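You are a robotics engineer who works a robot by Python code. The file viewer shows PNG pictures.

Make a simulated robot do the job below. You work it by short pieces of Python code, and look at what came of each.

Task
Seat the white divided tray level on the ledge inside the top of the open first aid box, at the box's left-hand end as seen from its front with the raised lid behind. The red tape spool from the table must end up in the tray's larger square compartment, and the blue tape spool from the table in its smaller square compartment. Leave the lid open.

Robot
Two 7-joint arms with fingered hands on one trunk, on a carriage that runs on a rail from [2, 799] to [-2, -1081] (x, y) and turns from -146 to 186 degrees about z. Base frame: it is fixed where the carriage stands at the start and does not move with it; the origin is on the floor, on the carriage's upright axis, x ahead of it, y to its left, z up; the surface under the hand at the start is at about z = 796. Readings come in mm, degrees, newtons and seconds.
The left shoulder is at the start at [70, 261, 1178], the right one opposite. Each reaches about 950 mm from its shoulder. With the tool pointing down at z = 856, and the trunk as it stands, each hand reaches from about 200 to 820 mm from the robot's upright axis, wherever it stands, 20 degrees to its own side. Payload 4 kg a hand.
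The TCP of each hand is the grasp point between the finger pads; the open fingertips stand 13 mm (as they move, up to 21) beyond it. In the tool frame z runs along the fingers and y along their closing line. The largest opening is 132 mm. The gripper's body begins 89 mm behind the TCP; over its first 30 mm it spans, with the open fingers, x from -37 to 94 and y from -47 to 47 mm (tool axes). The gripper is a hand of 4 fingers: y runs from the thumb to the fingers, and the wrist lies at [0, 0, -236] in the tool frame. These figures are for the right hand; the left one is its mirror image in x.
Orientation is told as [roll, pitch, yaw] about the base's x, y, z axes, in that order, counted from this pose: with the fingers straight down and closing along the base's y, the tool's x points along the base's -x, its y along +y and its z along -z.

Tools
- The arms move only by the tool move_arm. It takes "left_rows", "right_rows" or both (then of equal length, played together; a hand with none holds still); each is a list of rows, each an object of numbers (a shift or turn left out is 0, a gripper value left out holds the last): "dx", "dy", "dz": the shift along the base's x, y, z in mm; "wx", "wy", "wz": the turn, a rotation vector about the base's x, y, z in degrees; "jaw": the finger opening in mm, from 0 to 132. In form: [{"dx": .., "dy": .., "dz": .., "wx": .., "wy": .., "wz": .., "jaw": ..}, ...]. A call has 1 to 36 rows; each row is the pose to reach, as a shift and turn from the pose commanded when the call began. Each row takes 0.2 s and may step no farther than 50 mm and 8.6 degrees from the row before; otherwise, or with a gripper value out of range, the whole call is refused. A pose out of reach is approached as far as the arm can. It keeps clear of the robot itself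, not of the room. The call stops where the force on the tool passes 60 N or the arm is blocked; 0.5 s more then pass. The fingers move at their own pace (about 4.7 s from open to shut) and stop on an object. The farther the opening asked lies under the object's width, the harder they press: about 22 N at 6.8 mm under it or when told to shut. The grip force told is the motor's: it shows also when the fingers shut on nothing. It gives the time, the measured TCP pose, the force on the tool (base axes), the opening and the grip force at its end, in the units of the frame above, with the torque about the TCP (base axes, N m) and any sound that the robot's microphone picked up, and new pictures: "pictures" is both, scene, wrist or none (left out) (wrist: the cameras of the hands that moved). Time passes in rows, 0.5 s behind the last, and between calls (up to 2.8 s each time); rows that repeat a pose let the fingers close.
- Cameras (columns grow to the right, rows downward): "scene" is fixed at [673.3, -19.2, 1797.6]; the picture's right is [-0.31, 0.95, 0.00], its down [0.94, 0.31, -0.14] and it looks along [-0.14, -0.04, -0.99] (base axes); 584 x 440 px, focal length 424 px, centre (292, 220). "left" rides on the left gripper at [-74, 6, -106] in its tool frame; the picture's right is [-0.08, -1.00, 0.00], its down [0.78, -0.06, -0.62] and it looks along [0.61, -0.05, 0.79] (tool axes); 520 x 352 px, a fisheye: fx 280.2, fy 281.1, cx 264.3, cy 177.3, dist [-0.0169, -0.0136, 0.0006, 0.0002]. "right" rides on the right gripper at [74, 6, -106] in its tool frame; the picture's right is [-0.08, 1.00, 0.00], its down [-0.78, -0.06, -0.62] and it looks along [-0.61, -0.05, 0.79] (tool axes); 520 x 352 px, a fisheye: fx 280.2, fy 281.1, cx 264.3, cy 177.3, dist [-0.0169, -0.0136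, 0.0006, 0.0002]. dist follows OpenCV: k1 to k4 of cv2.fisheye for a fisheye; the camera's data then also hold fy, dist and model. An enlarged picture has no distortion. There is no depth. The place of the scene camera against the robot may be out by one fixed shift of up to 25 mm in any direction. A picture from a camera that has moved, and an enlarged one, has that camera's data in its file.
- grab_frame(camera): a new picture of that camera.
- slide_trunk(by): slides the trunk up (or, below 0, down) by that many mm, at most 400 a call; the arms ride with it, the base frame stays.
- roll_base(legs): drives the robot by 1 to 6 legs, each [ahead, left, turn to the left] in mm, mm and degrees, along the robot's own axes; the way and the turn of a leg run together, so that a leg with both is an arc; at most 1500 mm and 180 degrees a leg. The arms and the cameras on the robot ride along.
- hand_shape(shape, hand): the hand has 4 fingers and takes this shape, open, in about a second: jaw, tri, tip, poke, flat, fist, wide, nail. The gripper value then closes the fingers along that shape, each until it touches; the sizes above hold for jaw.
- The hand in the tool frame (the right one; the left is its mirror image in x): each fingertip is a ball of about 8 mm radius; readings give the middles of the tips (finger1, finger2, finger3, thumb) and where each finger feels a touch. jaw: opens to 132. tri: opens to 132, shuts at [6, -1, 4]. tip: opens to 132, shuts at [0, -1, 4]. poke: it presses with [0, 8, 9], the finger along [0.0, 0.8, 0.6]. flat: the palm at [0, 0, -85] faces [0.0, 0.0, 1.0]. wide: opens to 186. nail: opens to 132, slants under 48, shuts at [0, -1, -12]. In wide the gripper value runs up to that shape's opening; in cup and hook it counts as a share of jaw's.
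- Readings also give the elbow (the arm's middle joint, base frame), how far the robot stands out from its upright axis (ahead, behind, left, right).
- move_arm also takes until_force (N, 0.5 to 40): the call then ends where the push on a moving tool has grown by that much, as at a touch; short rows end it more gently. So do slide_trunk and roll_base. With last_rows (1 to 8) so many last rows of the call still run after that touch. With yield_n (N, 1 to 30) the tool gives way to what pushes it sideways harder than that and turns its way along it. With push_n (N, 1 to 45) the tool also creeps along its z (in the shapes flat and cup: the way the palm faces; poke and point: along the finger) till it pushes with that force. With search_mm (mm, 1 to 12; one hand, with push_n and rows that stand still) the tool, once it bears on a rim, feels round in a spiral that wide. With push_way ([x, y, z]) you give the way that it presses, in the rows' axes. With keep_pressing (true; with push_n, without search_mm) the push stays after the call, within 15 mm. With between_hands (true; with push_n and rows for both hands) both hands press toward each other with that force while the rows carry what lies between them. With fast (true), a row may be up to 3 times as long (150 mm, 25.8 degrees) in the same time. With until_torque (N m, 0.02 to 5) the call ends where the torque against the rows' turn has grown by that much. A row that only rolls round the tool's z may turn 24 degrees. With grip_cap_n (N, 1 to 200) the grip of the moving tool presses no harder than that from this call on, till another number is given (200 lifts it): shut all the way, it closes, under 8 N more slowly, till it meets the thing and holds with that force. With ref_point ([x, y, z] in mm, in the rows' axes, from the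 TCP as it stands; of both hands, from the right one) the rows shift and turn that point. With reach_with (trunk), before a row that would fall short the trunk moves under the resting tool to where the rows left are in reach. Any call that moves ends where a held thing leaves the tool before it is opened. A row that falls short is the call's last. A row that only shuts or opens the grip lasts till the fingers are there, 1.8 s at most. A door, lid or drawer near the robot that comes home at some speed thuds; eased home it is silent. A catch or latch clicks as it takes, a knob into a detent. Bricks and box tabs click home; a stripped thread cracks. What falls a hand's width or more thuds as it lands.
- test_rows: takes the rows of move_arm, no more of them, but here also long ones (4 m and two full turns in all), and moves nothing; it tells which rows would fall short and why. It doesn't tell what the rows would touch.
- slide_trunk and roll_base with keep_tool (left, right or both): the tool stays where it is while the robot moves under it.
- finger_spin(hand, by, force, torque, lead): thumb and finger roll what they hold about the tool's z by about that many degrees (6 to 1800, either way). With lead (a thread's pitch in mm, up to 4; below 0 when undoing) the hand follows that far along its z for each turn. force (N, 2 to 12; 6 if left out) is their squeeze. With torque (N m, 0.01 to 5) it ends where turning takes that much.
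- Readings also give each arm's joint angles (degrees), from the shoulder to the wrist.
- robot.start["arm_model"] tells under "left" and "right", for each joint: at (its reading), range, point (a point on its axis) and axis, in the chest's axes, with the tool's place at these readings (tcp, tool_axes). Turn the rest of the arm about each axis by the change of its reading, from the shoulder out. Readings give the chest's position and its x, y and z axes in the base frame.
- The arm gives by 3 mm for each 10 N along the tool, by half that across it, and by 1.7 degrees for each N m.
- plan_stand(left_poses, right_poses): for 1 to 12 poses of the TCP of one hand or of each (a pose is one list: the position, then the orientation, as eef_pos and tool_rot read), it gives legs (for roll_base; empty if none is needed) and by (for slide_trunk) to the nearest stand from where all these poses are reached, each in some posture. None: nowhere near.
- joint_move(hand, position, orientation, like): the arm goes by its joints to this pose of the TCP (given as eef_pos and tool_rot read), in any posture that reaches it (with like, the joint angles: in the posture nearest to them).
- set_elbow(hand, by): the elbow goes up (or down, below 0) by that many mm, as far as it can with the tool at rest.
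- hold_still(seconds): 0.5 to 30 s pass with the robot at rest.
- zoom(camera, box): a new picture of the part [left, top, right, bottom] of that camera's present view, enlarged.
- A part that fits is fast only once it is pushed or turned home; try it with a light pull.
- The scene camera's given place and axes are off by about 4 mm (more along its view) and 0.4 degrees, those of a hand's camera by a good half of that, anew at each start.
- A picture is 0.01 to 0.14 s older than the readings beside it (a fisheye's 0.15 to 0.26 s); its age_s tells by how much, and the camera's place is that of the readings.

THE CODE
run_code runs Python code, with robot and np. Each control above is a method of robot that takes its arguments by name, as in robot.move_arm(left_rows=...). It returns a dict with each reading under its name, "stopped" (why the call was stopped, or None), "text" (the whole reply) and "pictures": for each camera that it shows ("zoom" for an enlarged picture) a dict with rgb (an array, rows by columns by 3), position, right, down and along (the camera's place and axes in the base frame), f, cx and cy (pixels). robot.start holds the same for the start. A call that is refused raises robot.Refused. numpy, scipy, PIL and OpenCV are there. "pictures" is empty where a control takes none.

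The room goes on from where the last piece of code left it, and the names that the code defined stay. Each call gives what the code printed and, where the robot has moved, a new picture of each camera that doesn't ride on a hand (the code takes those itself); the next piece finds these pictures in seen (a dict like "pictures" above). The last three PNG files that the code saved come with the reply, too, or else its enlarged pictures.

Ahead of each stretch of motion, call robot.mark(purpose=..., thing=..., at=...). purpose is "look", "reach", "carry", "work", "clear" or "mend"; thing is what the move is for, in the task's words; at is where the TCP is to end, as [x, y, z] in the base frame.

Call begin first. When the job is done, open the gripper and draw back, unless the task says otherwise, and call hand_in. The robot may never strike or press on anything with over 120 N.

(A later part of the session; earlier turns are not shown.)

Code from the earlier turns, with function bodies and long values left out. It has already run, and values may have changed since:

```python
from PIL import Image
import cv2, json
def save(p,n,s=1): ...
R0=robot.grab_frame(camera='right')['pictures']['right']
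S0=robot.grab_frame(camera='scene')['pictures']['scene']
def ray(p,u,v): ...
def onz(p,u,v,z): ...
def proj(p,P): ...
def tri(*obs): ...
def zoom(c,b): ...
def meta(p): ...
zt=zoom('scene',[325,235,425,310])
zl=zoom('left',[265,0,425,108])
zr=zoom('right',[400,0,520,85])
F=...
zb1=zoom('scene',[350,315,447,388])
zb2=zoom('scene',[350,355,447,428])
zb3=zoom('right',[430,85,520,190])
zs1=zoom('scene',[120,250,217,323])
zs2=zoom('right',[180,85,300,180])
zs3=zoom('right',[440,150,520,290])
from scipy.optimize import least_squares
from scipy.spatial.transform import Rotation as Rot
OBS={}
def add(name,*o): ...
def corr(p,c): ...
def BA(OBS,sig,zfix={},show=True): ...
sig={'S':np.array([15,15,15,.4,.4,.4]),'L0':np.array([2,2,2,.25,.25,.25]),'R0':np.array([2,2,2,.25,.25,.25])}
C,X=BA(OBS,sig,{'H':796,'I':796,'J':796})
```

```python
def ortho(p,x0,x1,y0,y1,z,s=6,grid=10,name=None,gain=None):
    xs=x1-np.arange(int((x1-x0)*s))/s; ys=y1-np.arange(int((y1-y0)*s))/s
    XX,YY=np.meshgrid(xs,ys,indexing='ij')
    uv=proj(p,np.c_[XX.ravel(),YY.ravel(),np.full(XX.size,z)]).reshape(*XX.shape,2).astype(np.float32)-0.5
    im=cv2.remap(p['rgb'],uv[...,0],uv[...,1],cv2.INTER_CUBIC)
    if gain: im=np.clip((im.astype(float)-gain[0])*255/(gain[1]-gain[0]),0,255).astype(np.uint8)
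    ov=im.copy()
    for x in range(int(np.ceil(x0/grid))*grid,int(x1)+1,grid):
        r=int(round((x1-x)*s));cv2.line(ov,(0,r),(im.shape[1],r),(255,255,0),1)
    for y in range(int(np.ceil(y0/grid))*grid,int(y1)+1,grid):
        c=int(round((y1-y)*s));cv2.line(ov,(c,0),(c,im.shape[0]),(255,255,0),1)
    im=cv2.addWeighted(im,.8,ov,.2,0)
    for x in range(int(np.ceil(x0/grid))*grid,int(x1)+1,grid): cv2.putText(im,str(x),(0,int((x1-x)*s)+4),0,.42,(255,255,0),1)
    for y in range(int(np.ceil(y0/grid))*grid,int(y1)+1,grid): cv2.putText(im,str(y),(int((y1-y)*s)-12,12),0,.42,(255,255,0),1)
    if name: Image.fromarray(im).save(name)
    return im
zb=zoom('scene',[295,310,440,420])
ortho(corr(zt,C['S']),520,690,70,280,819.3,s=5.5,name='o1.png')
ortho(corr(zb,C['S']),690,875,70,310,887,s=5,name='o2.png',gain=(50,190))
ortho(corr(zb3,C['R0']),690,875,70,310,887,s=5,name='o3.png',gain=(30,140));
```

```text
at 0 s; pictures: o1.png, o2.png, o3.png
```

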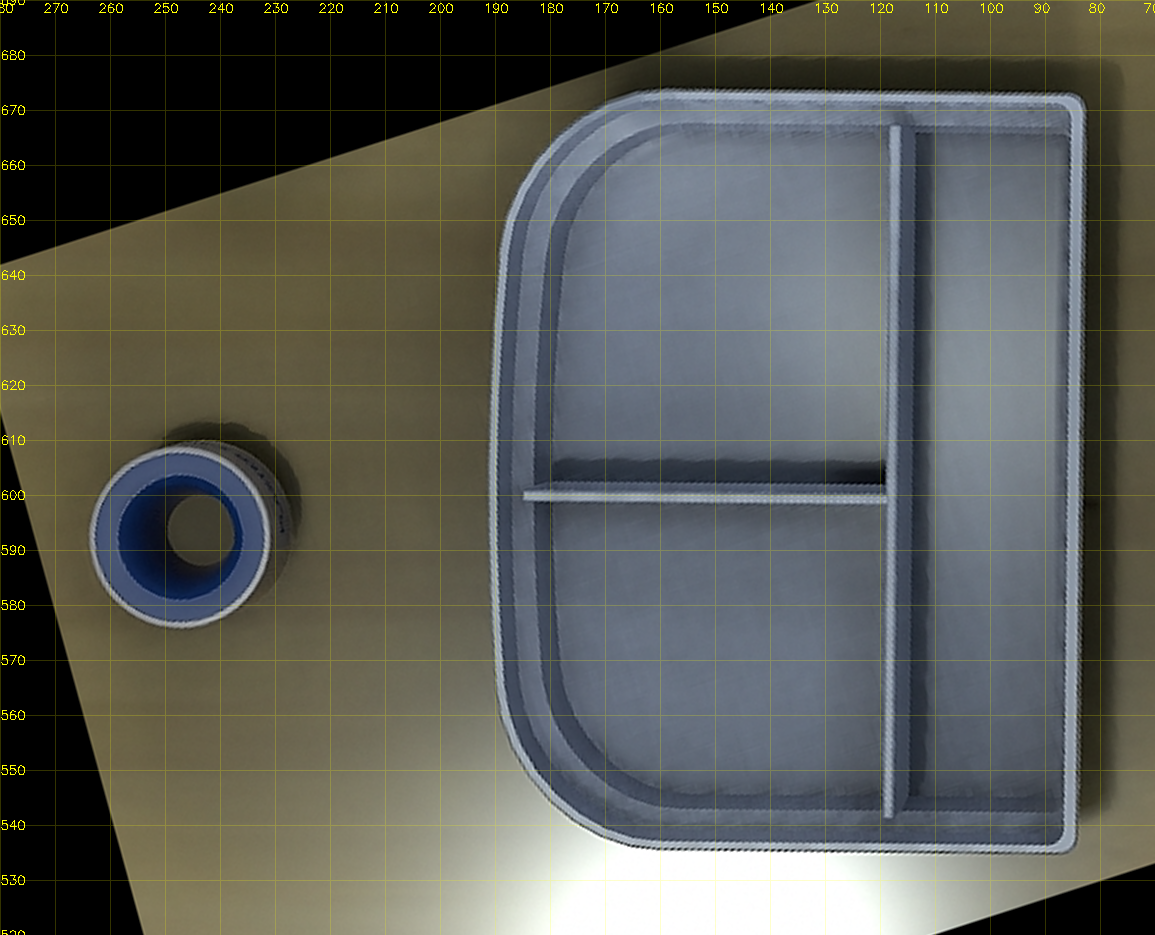

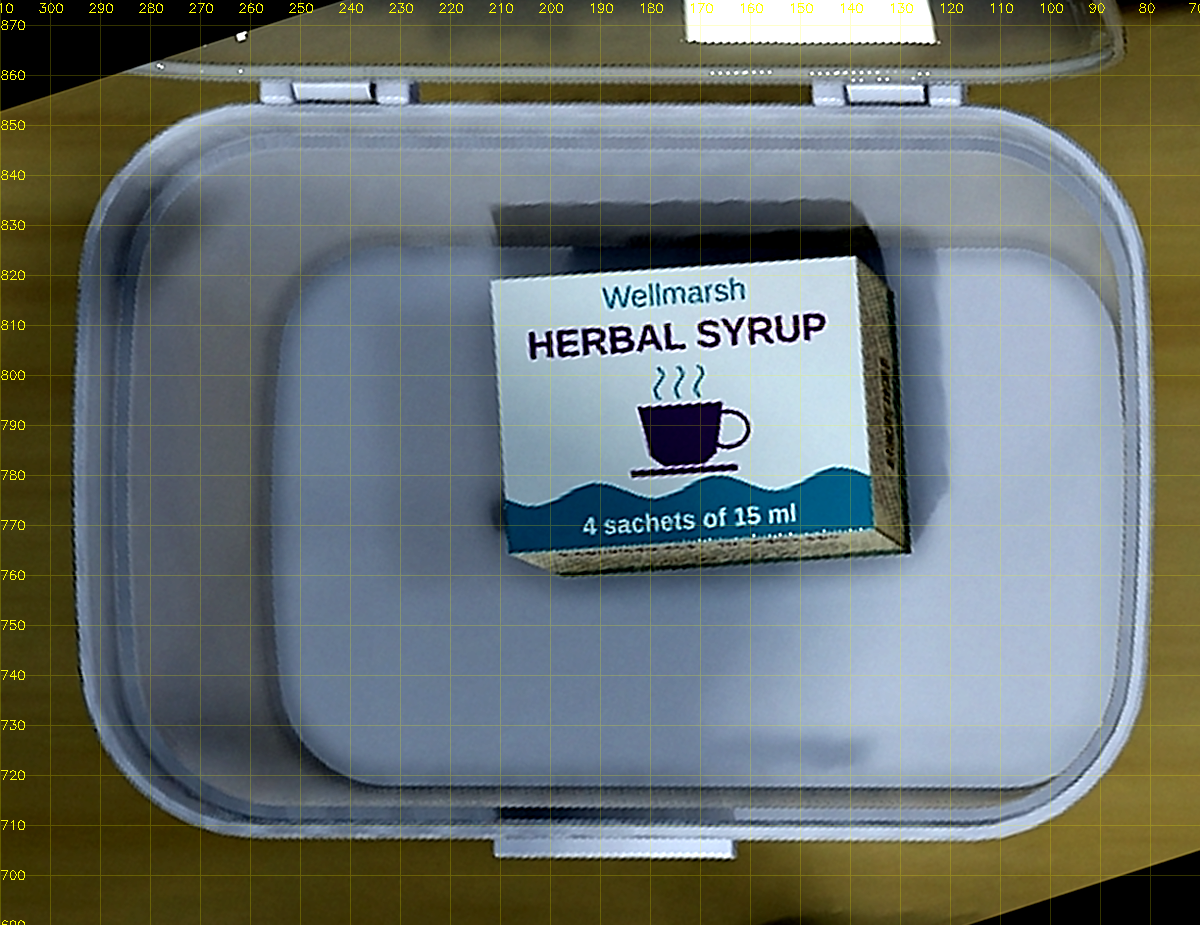

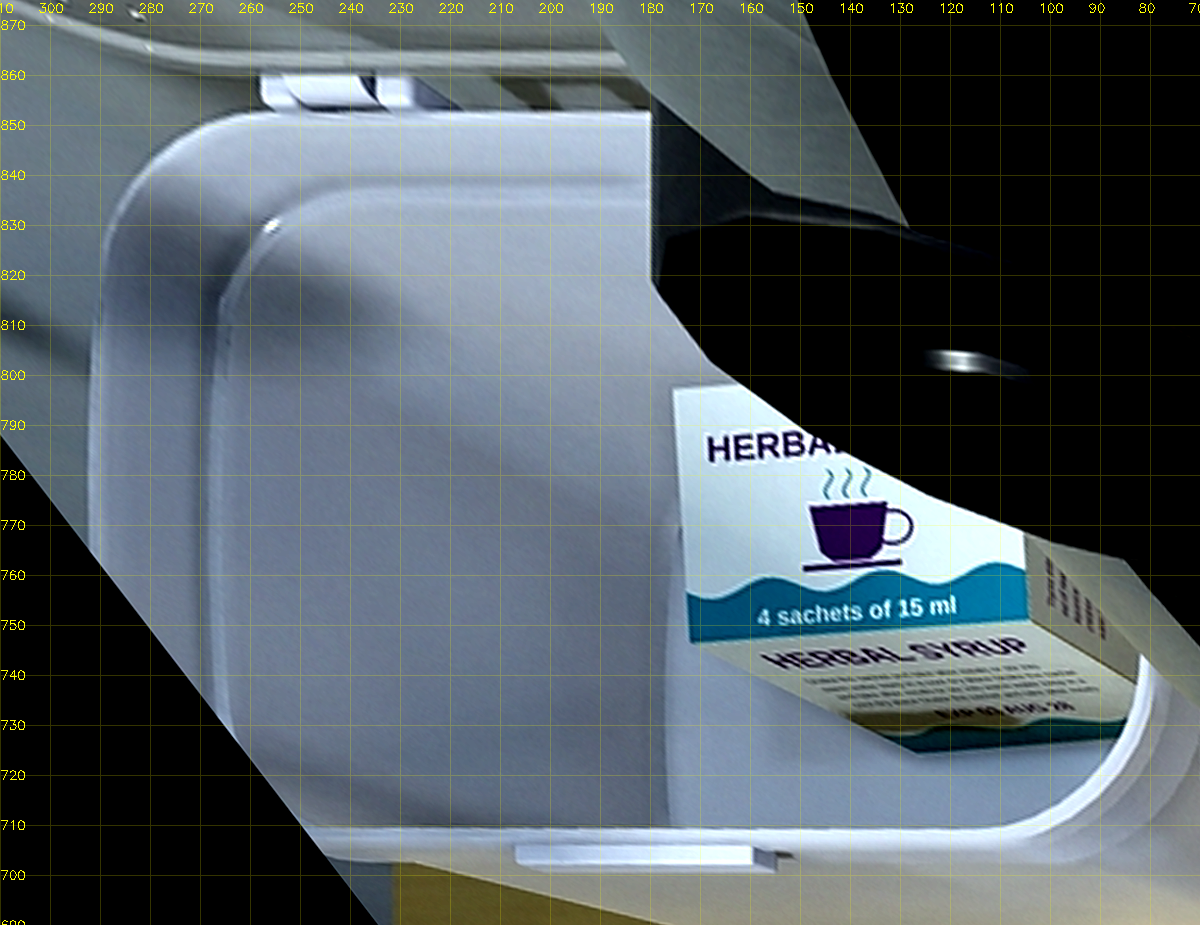

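```python
zh1=zoom('scene',[90,135,250,265]); zh2=zoom('scene',[430,250,584,390]); zh3=zoom('scene',[0,0,200,330])
save(zh1,'zh1.png',2);save(zh2,'zh2.png',2);save(zh3,'zh3.png',2)
```

```text
at 0 s; pictures: zh1.png, zh2.png, zh3.png
```

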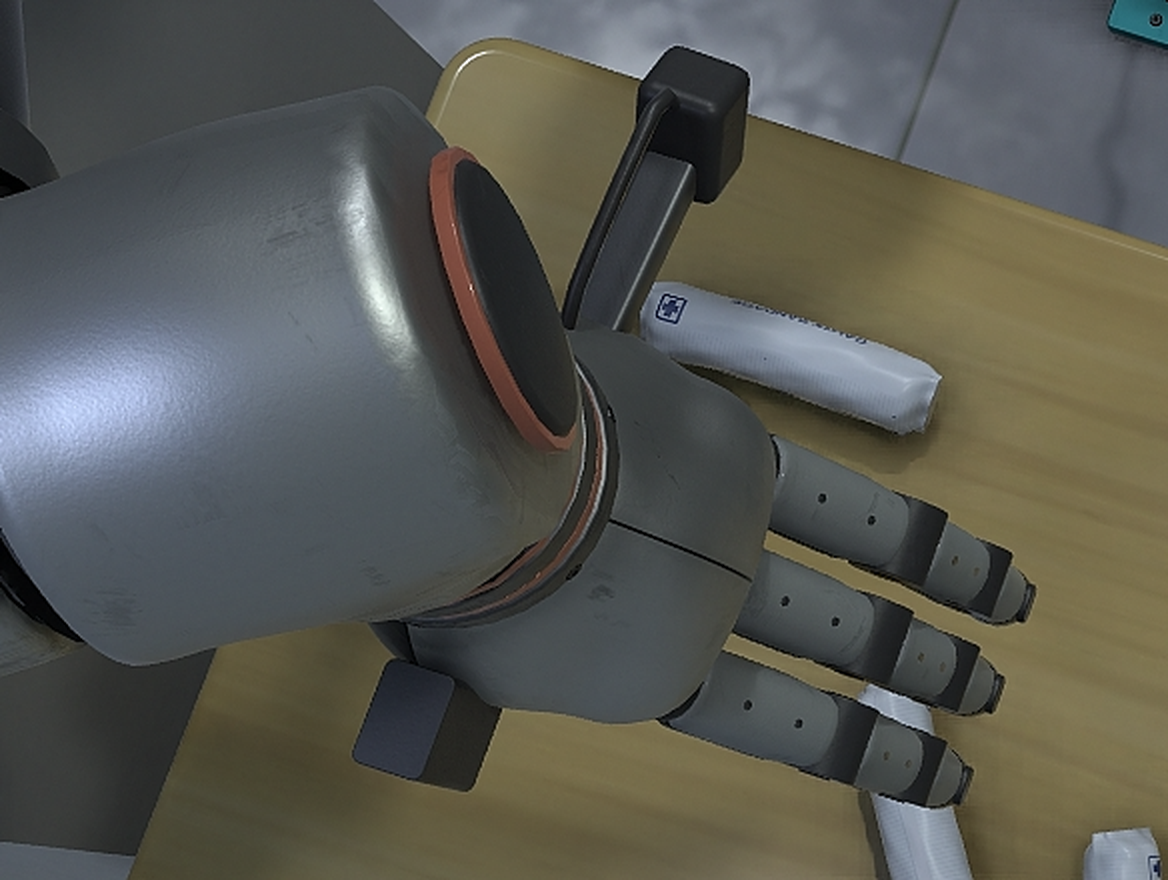

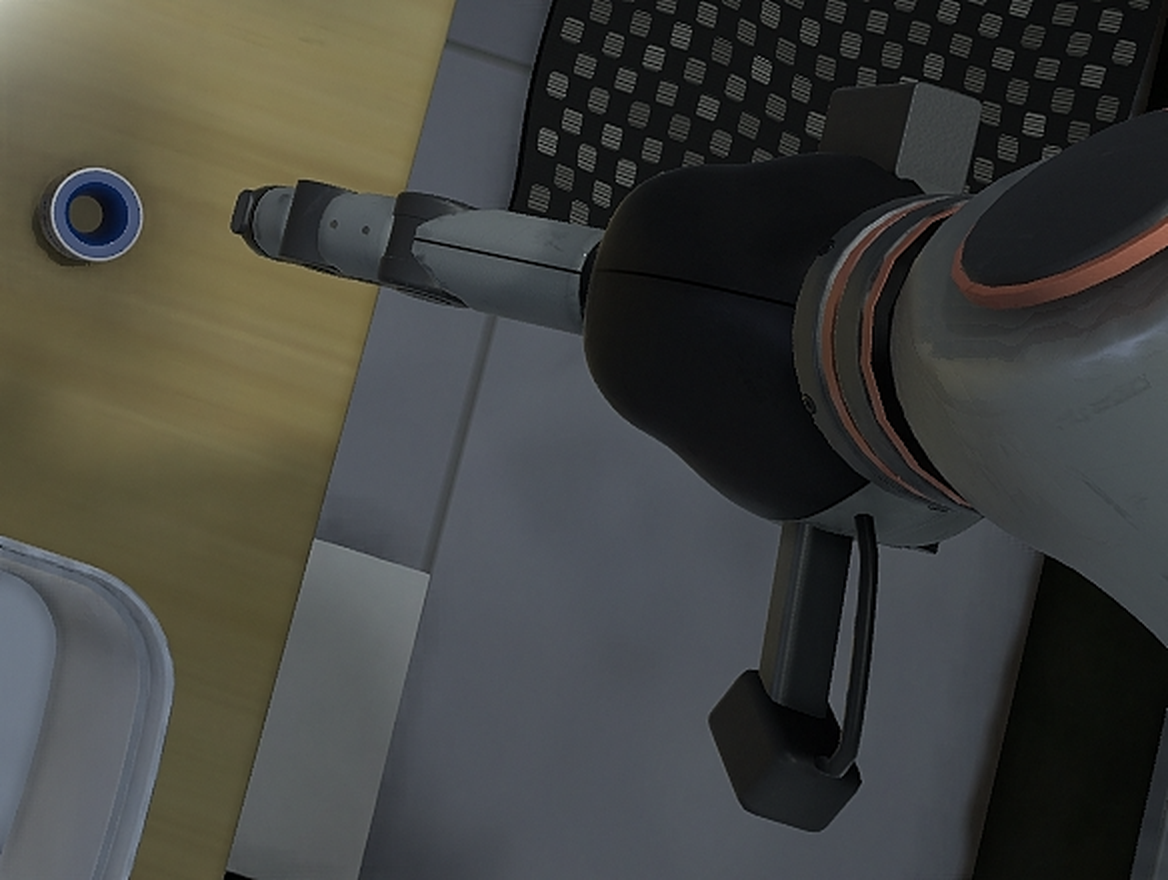

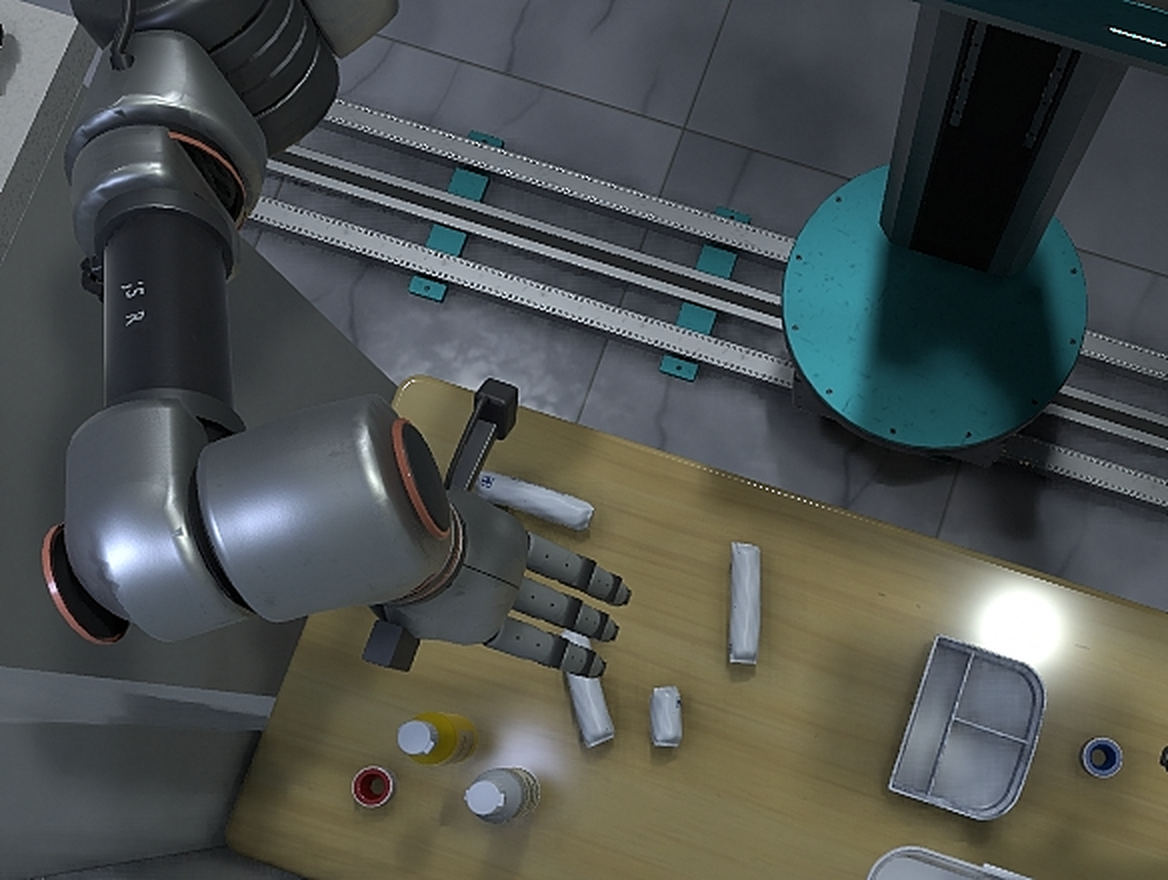

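```python
def ony(p,u,v,y):
    o,d=ray(p,u,v); return o+d*(y-o[1])/d[1]
pS=corr(zh1,C['S']); T=np.array([635.4,-211.9,1099.2])
a=ony(pS,387/2,770/2,-211.9); print('cube top outer mid',a-T)
b=onz(pS,420/2,778/2,a[2]); print('corner',b-T, 'bottom',ony(pS,472/2,790/2,b[1])-T)
pS2=corr(zh2,C['S']); TL=np.array([604.8,289.7,1097.6])
a=ony(pS2,948/2,91/2,290); print('L cube',a-TL)
# mirrored triangulation of the block
o1,d1=ray(pS,387/2,770/2);o2,d2=ray(pS2,948/2,91/2)
o1=o1-T;o2=(o2-TL)*[-1,1,1];d2=d2*[-1,1,1]
t=np.linalg.lstsq(np.c_[d1,-d2],o2-o1,rcond=None)[0];print(o1+t[0]*d1,o2+t[1]*d2)
print('wrist housing', [onz(pS,u/2,v/2,1335)-T for u,v in [(385,88),(135,665),(450,150),(565,450)]])
print('table corners',[onz(corr(S0,C['S']),u/2,v/2,796) for u,v in [(305,280),(945,480),(170,638),(850,862)]])
print('cling', onz(corr(R0,C['R0']),335/2,50/2,815),onz(corr(R0,C['R0']),195/2,82/2,815))
# latch other points
pl=corr(zs3,C['R0']); print('latch side',[ony(pl,u/2,v/2,155.2) for u,v in [(800,605),(650,712),(620,690),(680,700)]])
for hand,poses in [('left',[[613,118,815,0,0,180],[790,218,880,0,0,180]]),('right',[[804,-329,815,0,0,140],[808,252,880,0,0,45]])]:
    r=robot.plan_stand(**{hand+'_poses':poses}); print(r['text'])
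```

```text
cube top outer mid [ 55.8  -0.  133.6]
corner [ 55.3   6.5 133.6] bottom [ 55.4   6.5 102.8]
L cube [-54.4   0.3 142.7]
[ 55.6   2.1 139.4] [ 55.1   2.2 139.3]
wrist housing [array([-50.5,  -2.3, 235.8]), array([ 48.8,  -6.1, 235.8]), array([-44.1,  11.3, 235.8]), array([ -3.8,  45.8, 235.8])]
table corners [array([ 452.9, -437.5,  796. ]), array([450.4, 356.9, 796. ]), array([ 895.3, -434.4,  796. ]), array([889. , 362.6, 796. ])]
cling [ 592. -343.  815.] [ 586.6 -463.6  815. ]
latch side [array([ 841.8,  155.2, 1041.6]), array([ 888.9,  155.2, 1040.4]), array([ 890.4,  155.2, 1033.7]), array([ 880.6,  155.2, 1042. ])]
legs: [[0.0, 0.0, -30.0]]
by: 0.0
legs: [[0.0, 0.0, 60.0]]
by: -100.0
at 0 s; pictures: scene
```

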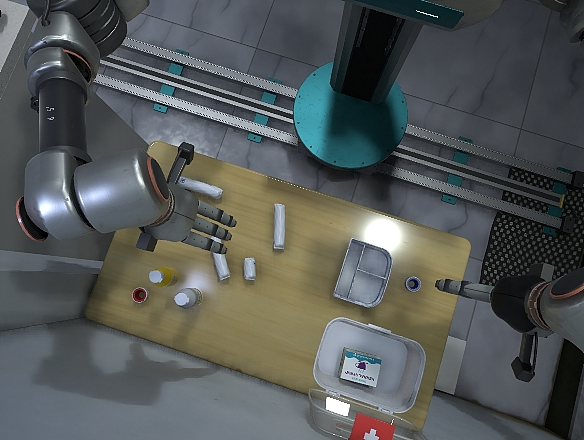

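```python
from scipy.spatial.transform import Slerp
from scipy.interpolate import CubicSpline, PchipInterpolator
Rz=lambda a:Rot.from_euler('z',a,degrees=True); Ry=lambda a:Rot.from_euler('y',a,degrees=True); Rx=lambda a:Rot.from_euler('x',a,degrees=True)
RT0=Rot.from_matrix(np.diag([-1.,1,-1]))
def eul(e): return Rot.from_euler('xyz',e,degrees=True)
last=robot.start
CMD={'left':[np.array([604.3,290.1,1099.0]),Rot.identity()],'right':[np.array([635.6,-211.9,1099.2]),Rot.identity()]}
def mkrows(h,Ps,Rs,J=None):
    p0,r0=CMD[h];rows=[]
    for i,(p,r) in enumerate(zip(Ps,Rs)):
        w=(r*r0.inv()).as_rotvec(degrees=True);d=np.array(p)-p0
        row=dict(dx=float(d[0]),dy=float(d[1]),dz=float(d[2]),wx=float(w[0]),wy=float(w[1]),wz=float(w[2]))
        if J is not None and J[i] is not None: row['jaw']=float(J[i])
        rows.append(row)
    return rows
def ease(n,a=.25):
    t=np.arange(1,n+1)/n;v=1/(1-a)
    return np.where(t<a,v*t*t/(2*a),np.where(t>1-a,1-v*(1-t)**2/(2*a),v*(t-a/2)))
def bez(pts,s):
    pts=[np.array(p,float) for p in pts]
    from math import comb
    n=len(pts)-1;t=np.linspace(0,1,400)
    B=sum(comb(n,i)*((1-t)**(n-i)*t**i)[:,None]*pts[i] for i in range(n+1))
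    L=np.r_[0,np.cumsum(np.linalg.norm(np.diff(B,axis=0),axis=1))]
    return np.array([np.interp(np.array(s)*L[-1],L,B[:,k]) for k in range(3)]).T
def steps(h,Ps,Rs):
    P=np.vstack([CMD[h][0],Ps]);R=[CMD[h][1]]+list(Rs)
    return np.linalg.norm(np.diff(P,axis=0),axis=1).max(),max(np.degrees((b*a.inv()).magnitude()) for a,b in zip(R,R[1:]))
def show(r,h):
    print('stopped',r['stopped'],'t',r['time_s'])
    for k in r:
        if k.startswith(h) or k in('sound','chest position'): print(' ',k,r[k])
def go(h,Ps,Rs,J=None,**kw):
    global last
    r=robot.move_arm(**{h+'_rows':mkrows(h,Ps,Rs,J)},**kw);last=r
    if r['stopped']: CMD[h]=[np.array(r[h+'_eef_pos']),eul(r[h+'_tool_rot'])]
    else: CMD[h]=[np.array(Ps[-1],float),Rs[-1]]
    print(r['text'] if r['stopped'] else '',end='');show(r,h);print('  cmd',CMD[h][0],CMD[h][1].as_euler('xyz',degrees=True))
    return r
s=ease(28,.2)
Ps=bez([CMD['left'][0],[590,170,1040],[585.5,117.2,960],[585.5,117.2,848]],s)
Rs=[Rz(-.55*t)*Ry(-7*t)*Rz(180*t) for t in s]
J=[16]*len(s)
print(steps('left',Ps,Rs))
print(robot.test_rows(left_rows=mkrows('left',list(Ps)+[[585.5,117.2,816],[600,130,915],[762,215,912],[762,218,880]],Rs+[Rs[-1]]*4))['text'])
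AM=robot.start['arm_model']
def fk(h,q):
    m=AM[h];R=np.eye(3);t=np.zeros(3);pts=[]
    for a,p,ax,qq in zip(m['at'],m['point'],m['axis'],q):
        p=np.array(p);ax=np.array(ax);pts.append(R@p+t)
        Ri=Rot.from_rotvec(ax/np.linalg.norm(ax)*np.radians(qq-a)).as_matrix()
        t=R@(p-Ri@p)+t;R=R@Ri
    return R@np.array(m['tcp'])+t,R@np.array(m['tool_axes']).T,pts
for e in (2,10,20,30,40,50,60):
    q=list(AM['left']['at']);q[3]=e;pts=fk('left',q)[2];print(e,np.linalg.norm(pts[5]-pts[1]))
```

```text
(np.float64(14.500019372628485), np.float64(8.017371284166362))
every row is in reach
left fingertips at the last pose, as now bent (base frame): [[739.0, 144.0, 872.0], [762.0, 144.0, 875.0], [785.0, 144.0, 878.0], [763.0, 294.0, 876.0]]
2 705.8379825860634
10 702.8799557121408
20 694.3878672454038
30 680.6314120838445
40 661.7165507530884
50 637.78915453936
60 609.0340913680845
at 0 s; pictures: scene
```

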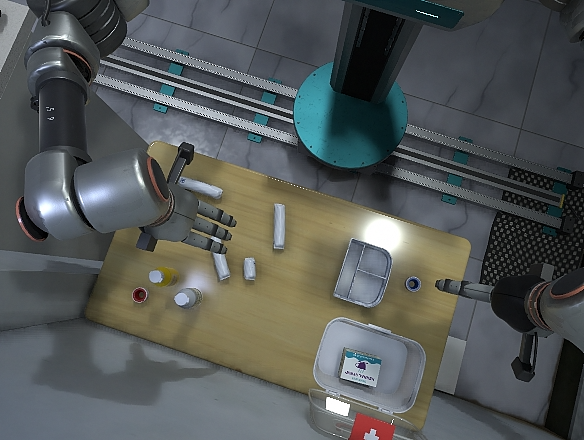

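```python
robot.mark(purpose='reach',thing='white divided tray',at=[585.5,117.2,816])
r=go('left',Ps,Rs,J,pictures='wrist')
L1=robot.grab_frame(camera='left')['pictures']['left'];save(L1,'L1.png',2)
l1z=zoom('left',[170,110,350,290]);save(l1z,'l1z.png',2)
r1z=zoom('right',[430,0,520,85]);save(r1z,'r1z.png',2)
```

```text
stopped None t 6.0
  left_eef_pos [585.2, 116.8, 848.9]
  left_tool_rot [0.1, 6.8, 179.3]
  left_contact_force [0.2, -0.5, 0.1]
  left_moment [0.0, 0.02, 0.01]
  left_width 15.5
  left_gripper_force 0.0
  left_shape jaw
  left_fingertips [[-22.7, 16.1, 5.1], [0.3, 16.1, 5.4], [23.1, 16.2, 4.9], [-0.1, -16.9, 3.4]]
  left_joint angles [77.2, 28.6, -84.7, 85.7, -106.7, 84.4, 146.5]
  left_elbow [405.6, 412.6, 1106.9]
  left joints allow a turn about the tool's z of [320.0, -30.0]
  chest position [0.5, 1.0, 1177.9]
  cmd [585.5 117.2 848. ] [  0.    7.  179.5]
at 6 s; pictures: scene, L1.png, l1z.png, r1z.png
```

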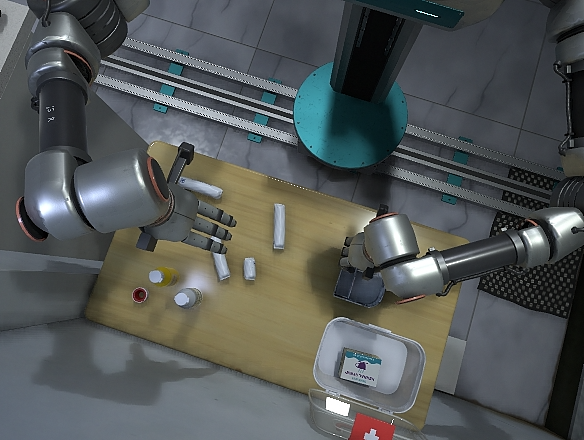

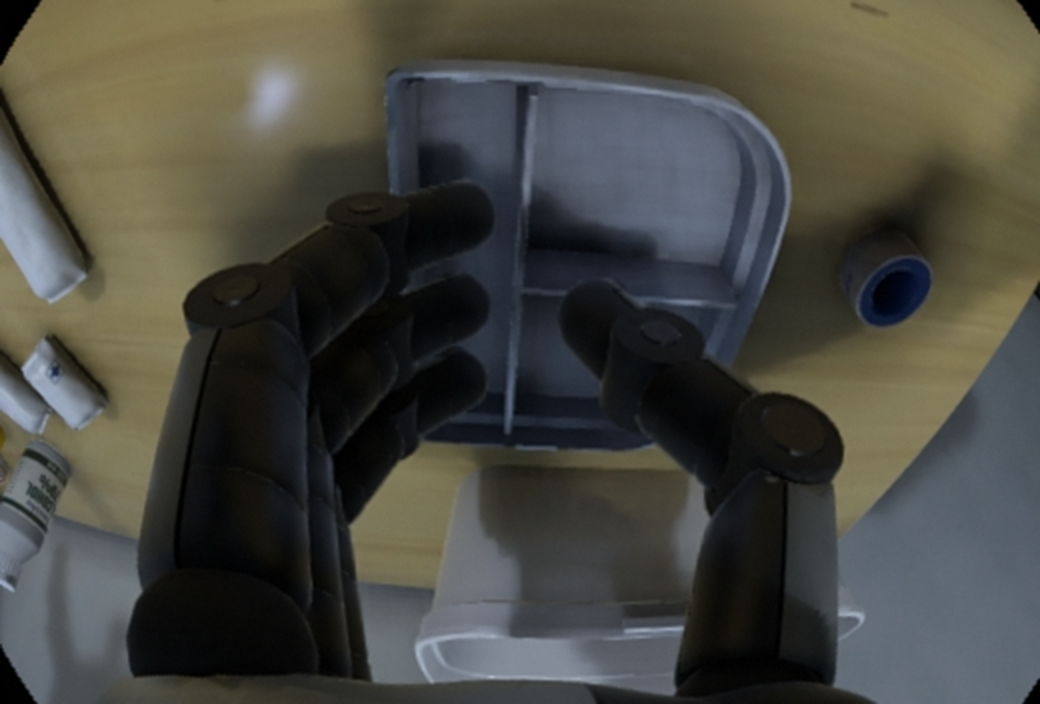

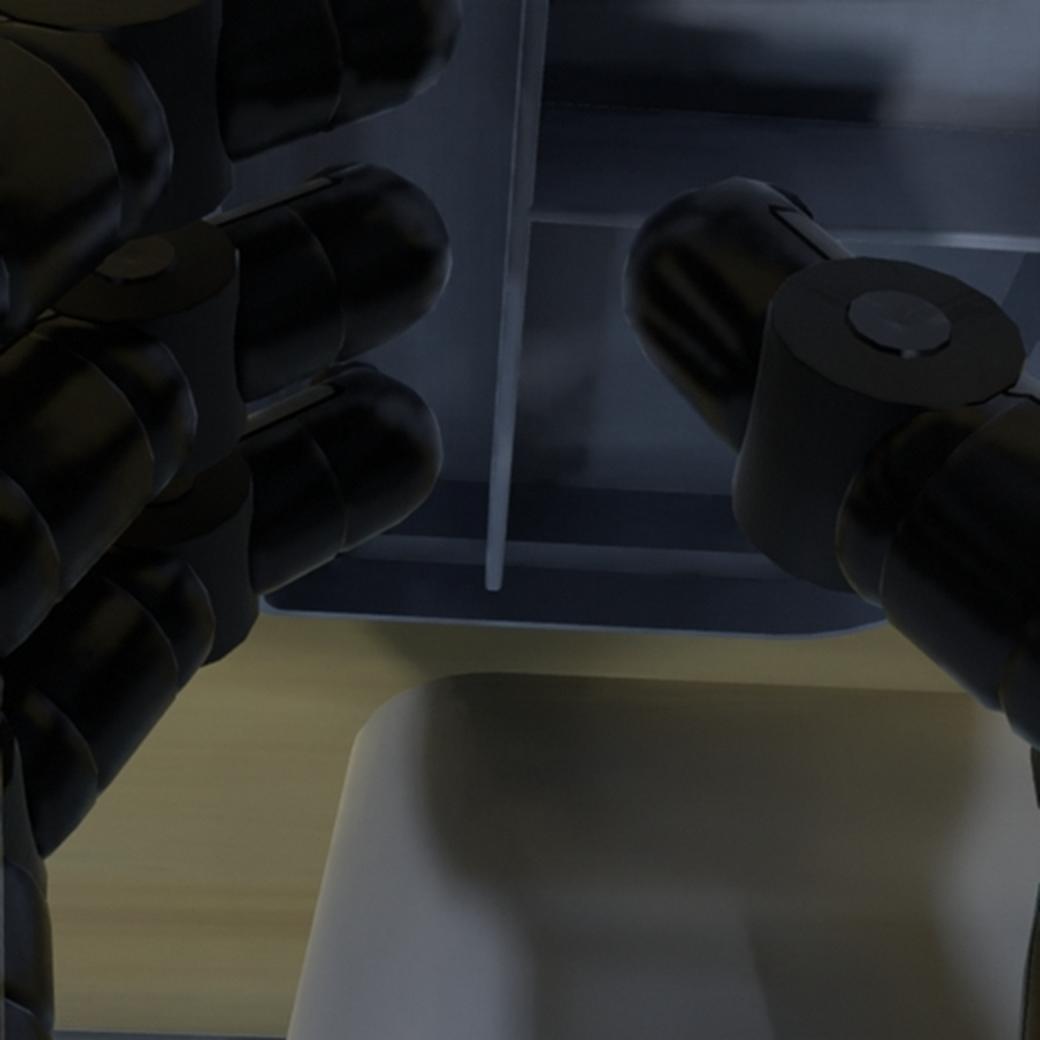

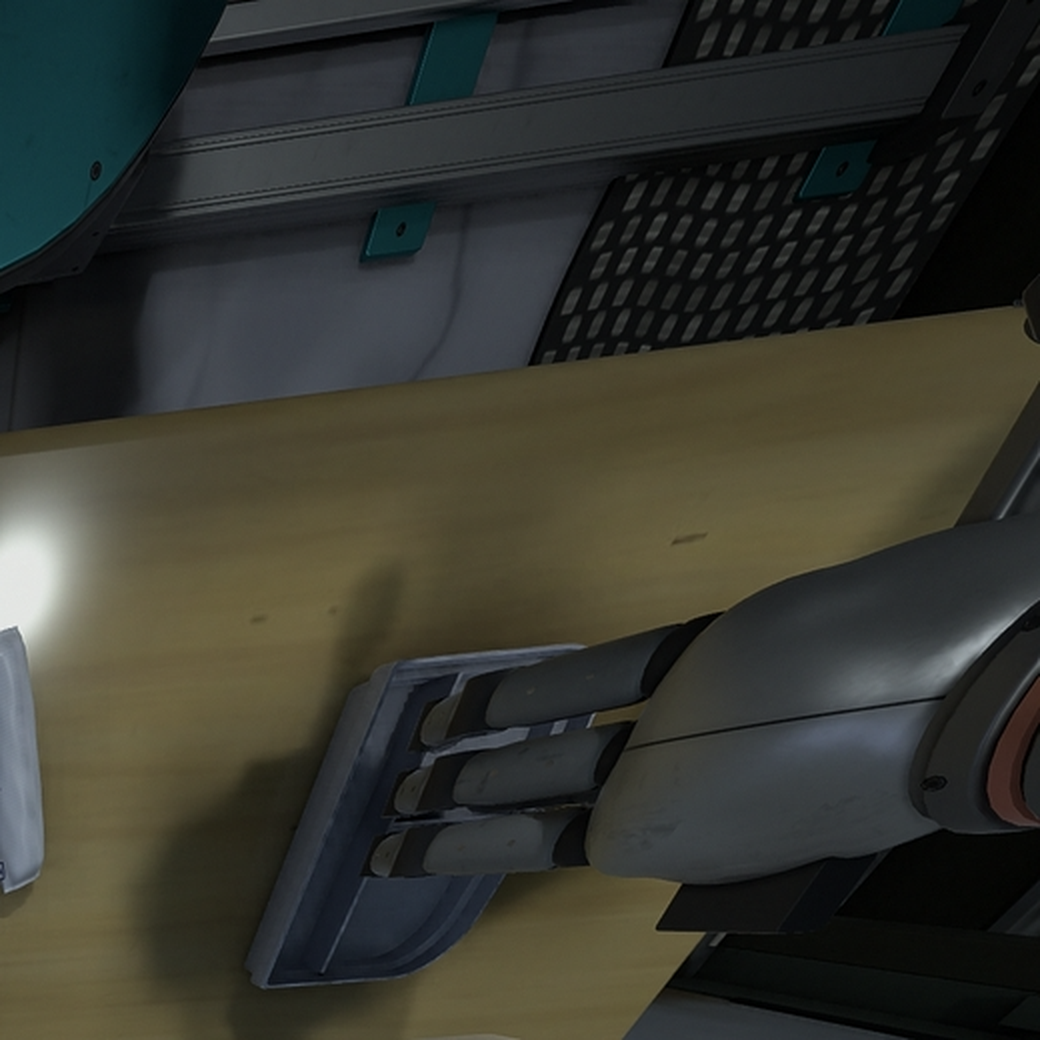

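```python
def toolpose(r,h): return np.array(r[h+'_eef_pos']),(eul(r[h+'_tool_rot'])*RT0).as_matrix()
def ontoolx(p,u,v,x,tp):
    o,d=ray(p,u,v);o=tp[1].T@(o-tp[0]);d=tp[1].T@d;return o+d*(x-o[0])/d[0]
tp1=toolpose(last,'left')
for n,u,v,x in [('f dist hub',365,208,-32),('f prox hub',235,290,-33),('f tip',464,213,-23),('t dist hub',657,331,-9),('t prox',795,432,-10),('t tip',593,315,0),('f2 tip',459,306,0)]:
    print(n,ontoolx(L1,u/2,v/2,x,tp1))
print('f2 hub',ontoolx(l1z,135/2,260/2,-9,tp1),'t hub',ontoolx(l1z,900/2,320/2,-9,tp1),'f2 tip',ontoolx(l1z,365/2,260/2,0,tp1),'t tip',ontoolx(l1z,725/2,280/2,0,tp1))
l1a=zoom('left',[185,20,405,230]);
im=np.clip(l1a['rgb'].astype(float)**0.7*6,0,255).astype(np.uint8);Image.fromarray(im).resize((1040,1040),Image.LANCZOS).save('a.png')
ortho(l1a,520,690,70,210,818.8,s=6,name='o1.png',gain=(0,150));
l1b=zoom('left',[80,60,260,220]);
im=np.clip(l1b['rgb'].astype(float)**0.6*12,0,255).astype(np.uint8);Image.fromarray(im).resize((1040,1040),Image.LANCZOS).save('b.png')
```

```text
f dist hub [-32.   31.8 -13.4]
f prox hub [-33.   44.  -44.7]
f tip [-23.   14.9   6.2]
t dist hub [ -9.  -27.4 -14.2]
t prox [-10.  -48.5 -43.9]
t tip [  0.  -16.8   3.5]
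f2 tip [ 0.  15.4  3.6]
f2 hub [ -9.   31.3 -13. ] t hub [ -9.  -28.3 -14.4] f2 tip [ 0.  15.1  2.5] t tip [  0.  -17.6   3.1]
at 6 s; pictures: a.png, o1.png, b.png
```

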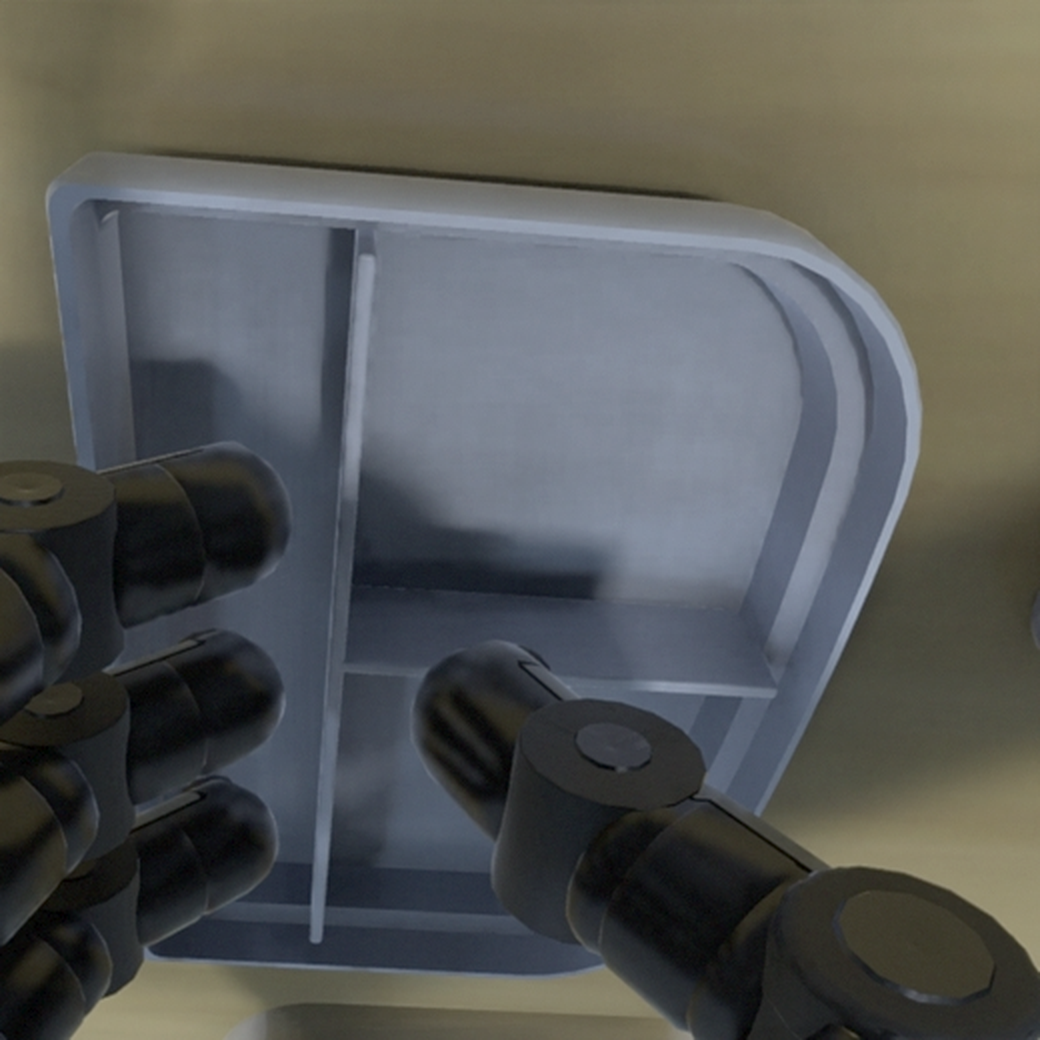

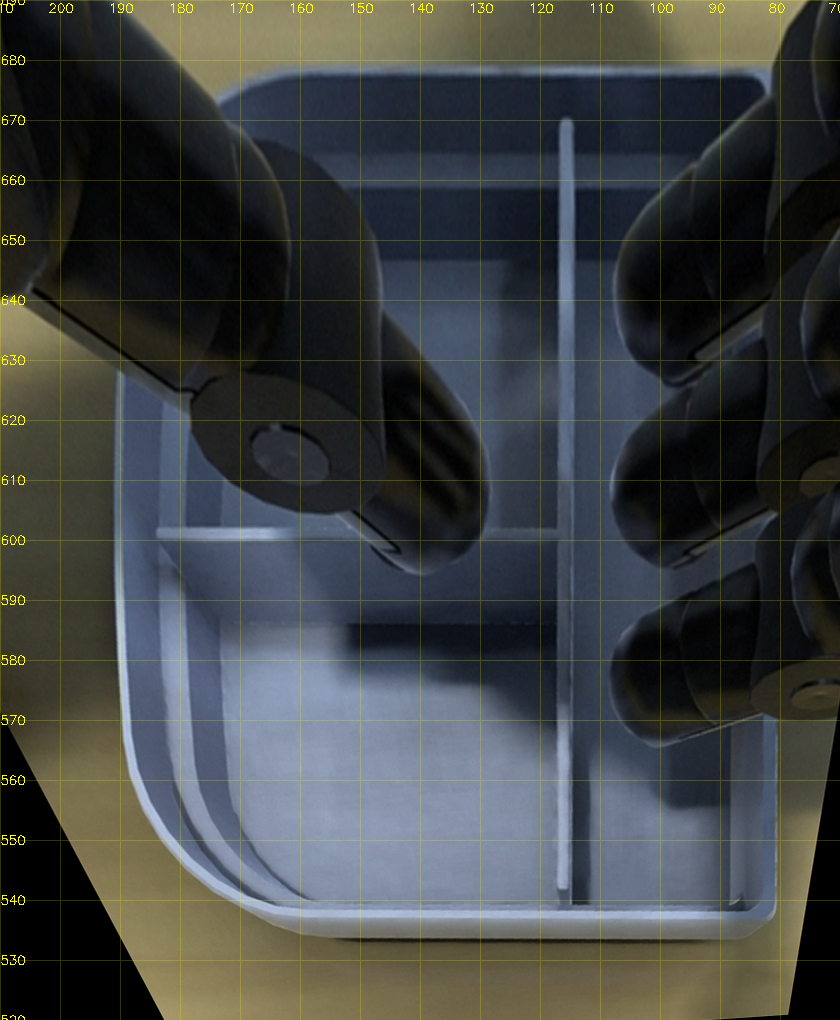

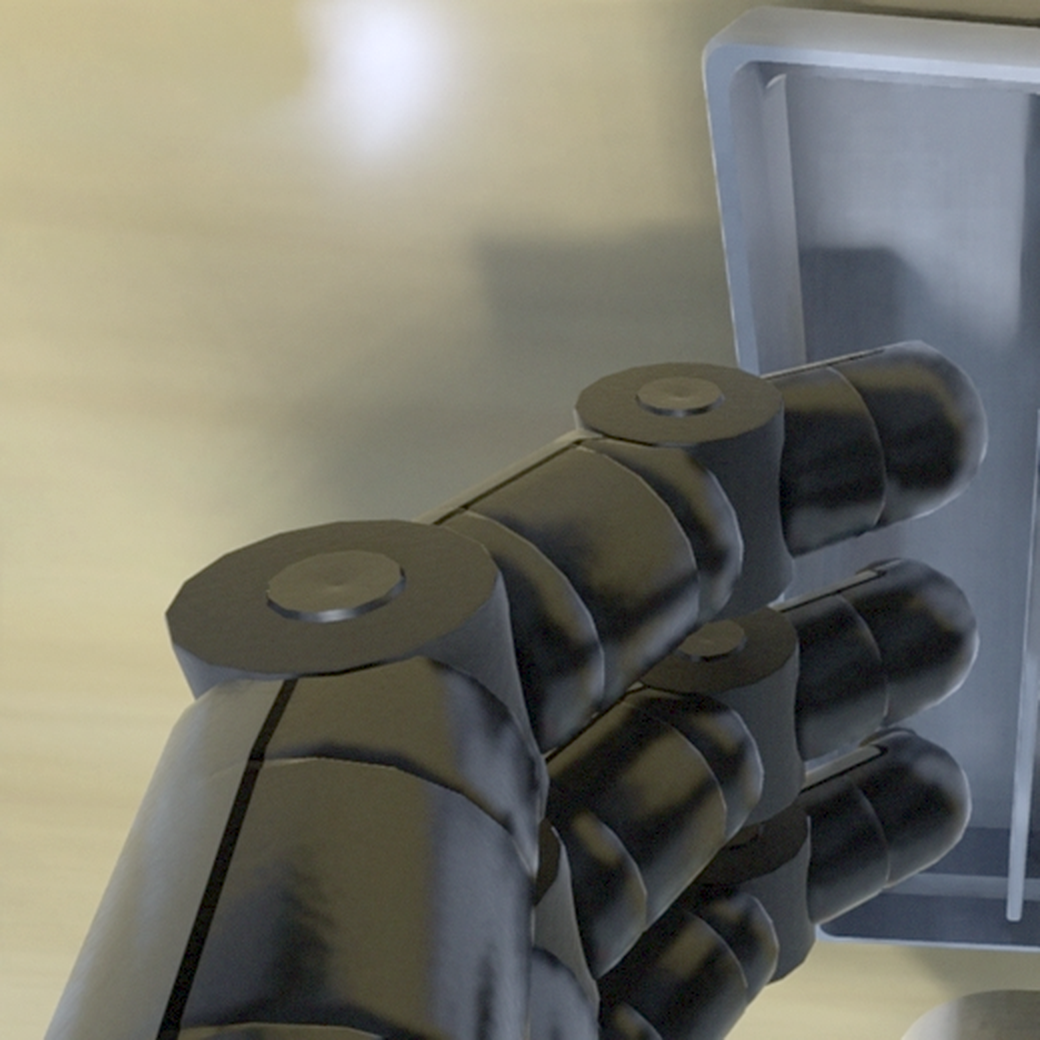

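```python
def corr2(p,c,n=None):
    q=dict(p);M=np.array([p['right'],p['down'],p['along']]).T
    c=np.array(c)+(0 if n is None else n)
    R=Rot.from_rotvec(M@np.radians(c[3:6])).as_matrix()
    q['position']=p['position']+M@c[:3]
    for k in('right','down','along'): q[k]=R@p[k]
    return q
for k,uv in {'C':(367,259),'D':(316,939),'E':(774,690),'F':(337,666)}.items(): add(k,('L1',l1a,*uv))
add('G',('L1',L1,894,291));add('H',('L1',L1,869,9))
KN=[]
for tip,uv in zip([[-23,16.1,5.1],[0,16.1,5.1],[23,16.1,5.1],[0,-16.9,3.7]],[(220,517),(218,698),(217,840),(487,714)]):
    KN.append(('L',l1a,tp1[0]+tp1[1]@tip,uv[0]/2,uv[1]/2))
def BA2(zfix={'H':796,'I':796,'J':796},verbose=True):
    shots=sorted({c for n in OBS for c,*_ in OBS[n] if c!='S'});cams=['S','L','R']+shots
    sg={'S':np.array([15,15,15,.4,.4,.4]),'L':np.array([2,2,3,.25,.25,.25]),'R':np.array([2,2,3,.25,.25,.25])}
    for s_ in shots: sg[s_]=np.array([.5,.5,.5,.1,.1,.1])
    names=[n for n in OBS if len(OBS[n])>1]
    x0=np.r_[np.zeros(6*len(cams)),np.ravel([tri(*[(p,u,v) for c,p,u,v in OBS[n]])[0] for n in names])]
    def res(x,ret=False):
        C={c:x[6*i:6*i+6] for i,c in enumerate(cams)};X=x[6*len(cams):].reshape(-1,3);r=[];E={};cache={}
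        for n,P in zip(names,X):
            E[n]=[]
            for c,p,u,v in OBS[n]:
                if id(p) not in cache: cache[id(p)]=corr2(p,C[c[0]],C[c] if c!='S' else None)
                e=proj(cache[id(p)],P)[0]-[u,v];r+=list(e/0.8);E[n].append(np.linalg.norm(e))
            if n in zfix: r.append((P[2]-zfix[n])/2)
        E['kn']=[]
        for c,p,P,u,v in KN:
            e=proj(corr2(p,C[c]),P)[0]-[u,v];r+=list(e/2.5);E['kn'].append(e)
        for c in cams: r+=list(C[c]/sg[c])
        return (C,dict(zip(names,X)),E) if ret else np.array(r)
    s=least_squares(res,x0,loss='soft_l1',f_scale=2,max_nfev=25)
    C,X,E=res(s.x,True)
    if verbose:
        with np.printoptions(precision=2):
            for c in C: print(c,C[c])
        for n in X: print(n,X[n],np.array(E[n]))
        print(np.array(E['kn']))
    return C,X
C2,X2=BA2()
pc=corr2(l1a,C2['L'],C2['L1'])
def onx(p,u,v,x):
    o,d=ray(p,u,v); return o+d*(x-o[0])/d[0]
print('floor',onx(pc,550/2,597/2,X2['E'][0]-1),'top',onx(pc,700/2,686/2,X2['E'][0]),'step',onx(pc,764/2,650/2,X2['E'][0]-1))
ortho(pc,520,690,70,210,X2['D'][2]+.7,s=6,name='o1.png',gain=(0,150));
ortho(corr2(zt,C2['S']),520,690,70,210,X2['D'][2]+.7,s=6,name='o2.png');
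```

```text
S [ 7.14  3.26 17.98  0.02 -0.18  0.09]
L [-0.62 -1.08  2.39 -0.07  0.06  0.25]
R [-0.66  2.32  0.05 -0.16 -0.15 -0.04]
L0 [ 0.21  0.14 -0.   -0.03  0.03  0.01]
L1 [ 0.26 -0.06  0.08  0.    0.02  0.03]
R0 [-0.04  0.13  0.   -0.03 -0.02 -0.01]
A [537.6  83.9 819.9] [0.7 0.9 1.3]
B [672.3  82.5 818.5] [0.6 0.5 1.1]
C [542.8 116.4 818. ] [0.2 0.1 0.1 0.1]
D [667.5 115.4 818.3] [0.3 0.2 0.4 0.2]
E [600.7 182.7 817.9] [0.4 0.3 0.2 0.1]
F [600.5 116.1 818.1] [0.3 1.1 1.1 0.3]
G [592.7 246.8 811.7] [0.4 0.6 1.2 0.5]
H [504.8 208.7 795.5] [0.2 0.3 0.2 0.2]
I [514.5  28.9 795.7] [0. 0.]
J [514.9  62.4 796. ] [0.3 0.3]
red [ 805.2 -331.4  815.3] [0.3 0.3]
ycap [ 748.1 -284.   906.2] [0.2 0.2]
gcap [ 774.2 -217.8  906.5] [0.3 0.3]
c1 [769.4 215.5 847.5] [0.2 0.2]
c2 [825.9 219.6 847.4] [0.  0.1]
c3 [769.2 216.  798.8] [0.2 0.2]
lug- [704.8 162.3 880.4] [0.5 0.8 0.7]
lug+ [704.7 210.5 880.6] [0.4 1.2 0.7]
h1 [857.7 233.8 885.5] [0.  0.1]
h2 [857.  248.8 886.9] [0.1 0.2]
latch [ 842.3  153.6 1040.8] [0. 0.]
[[-1.9  0.4]
 [-0.6 -1.7]
 [ 0.2 -1.5]
 [-0.7  1.8]]
floor [599.7 150.5 798.1] top [600.7 171.2 818. ] step [599.7 183.1 809.3]
at 6 s; pictures: o1.png, o2.png
```

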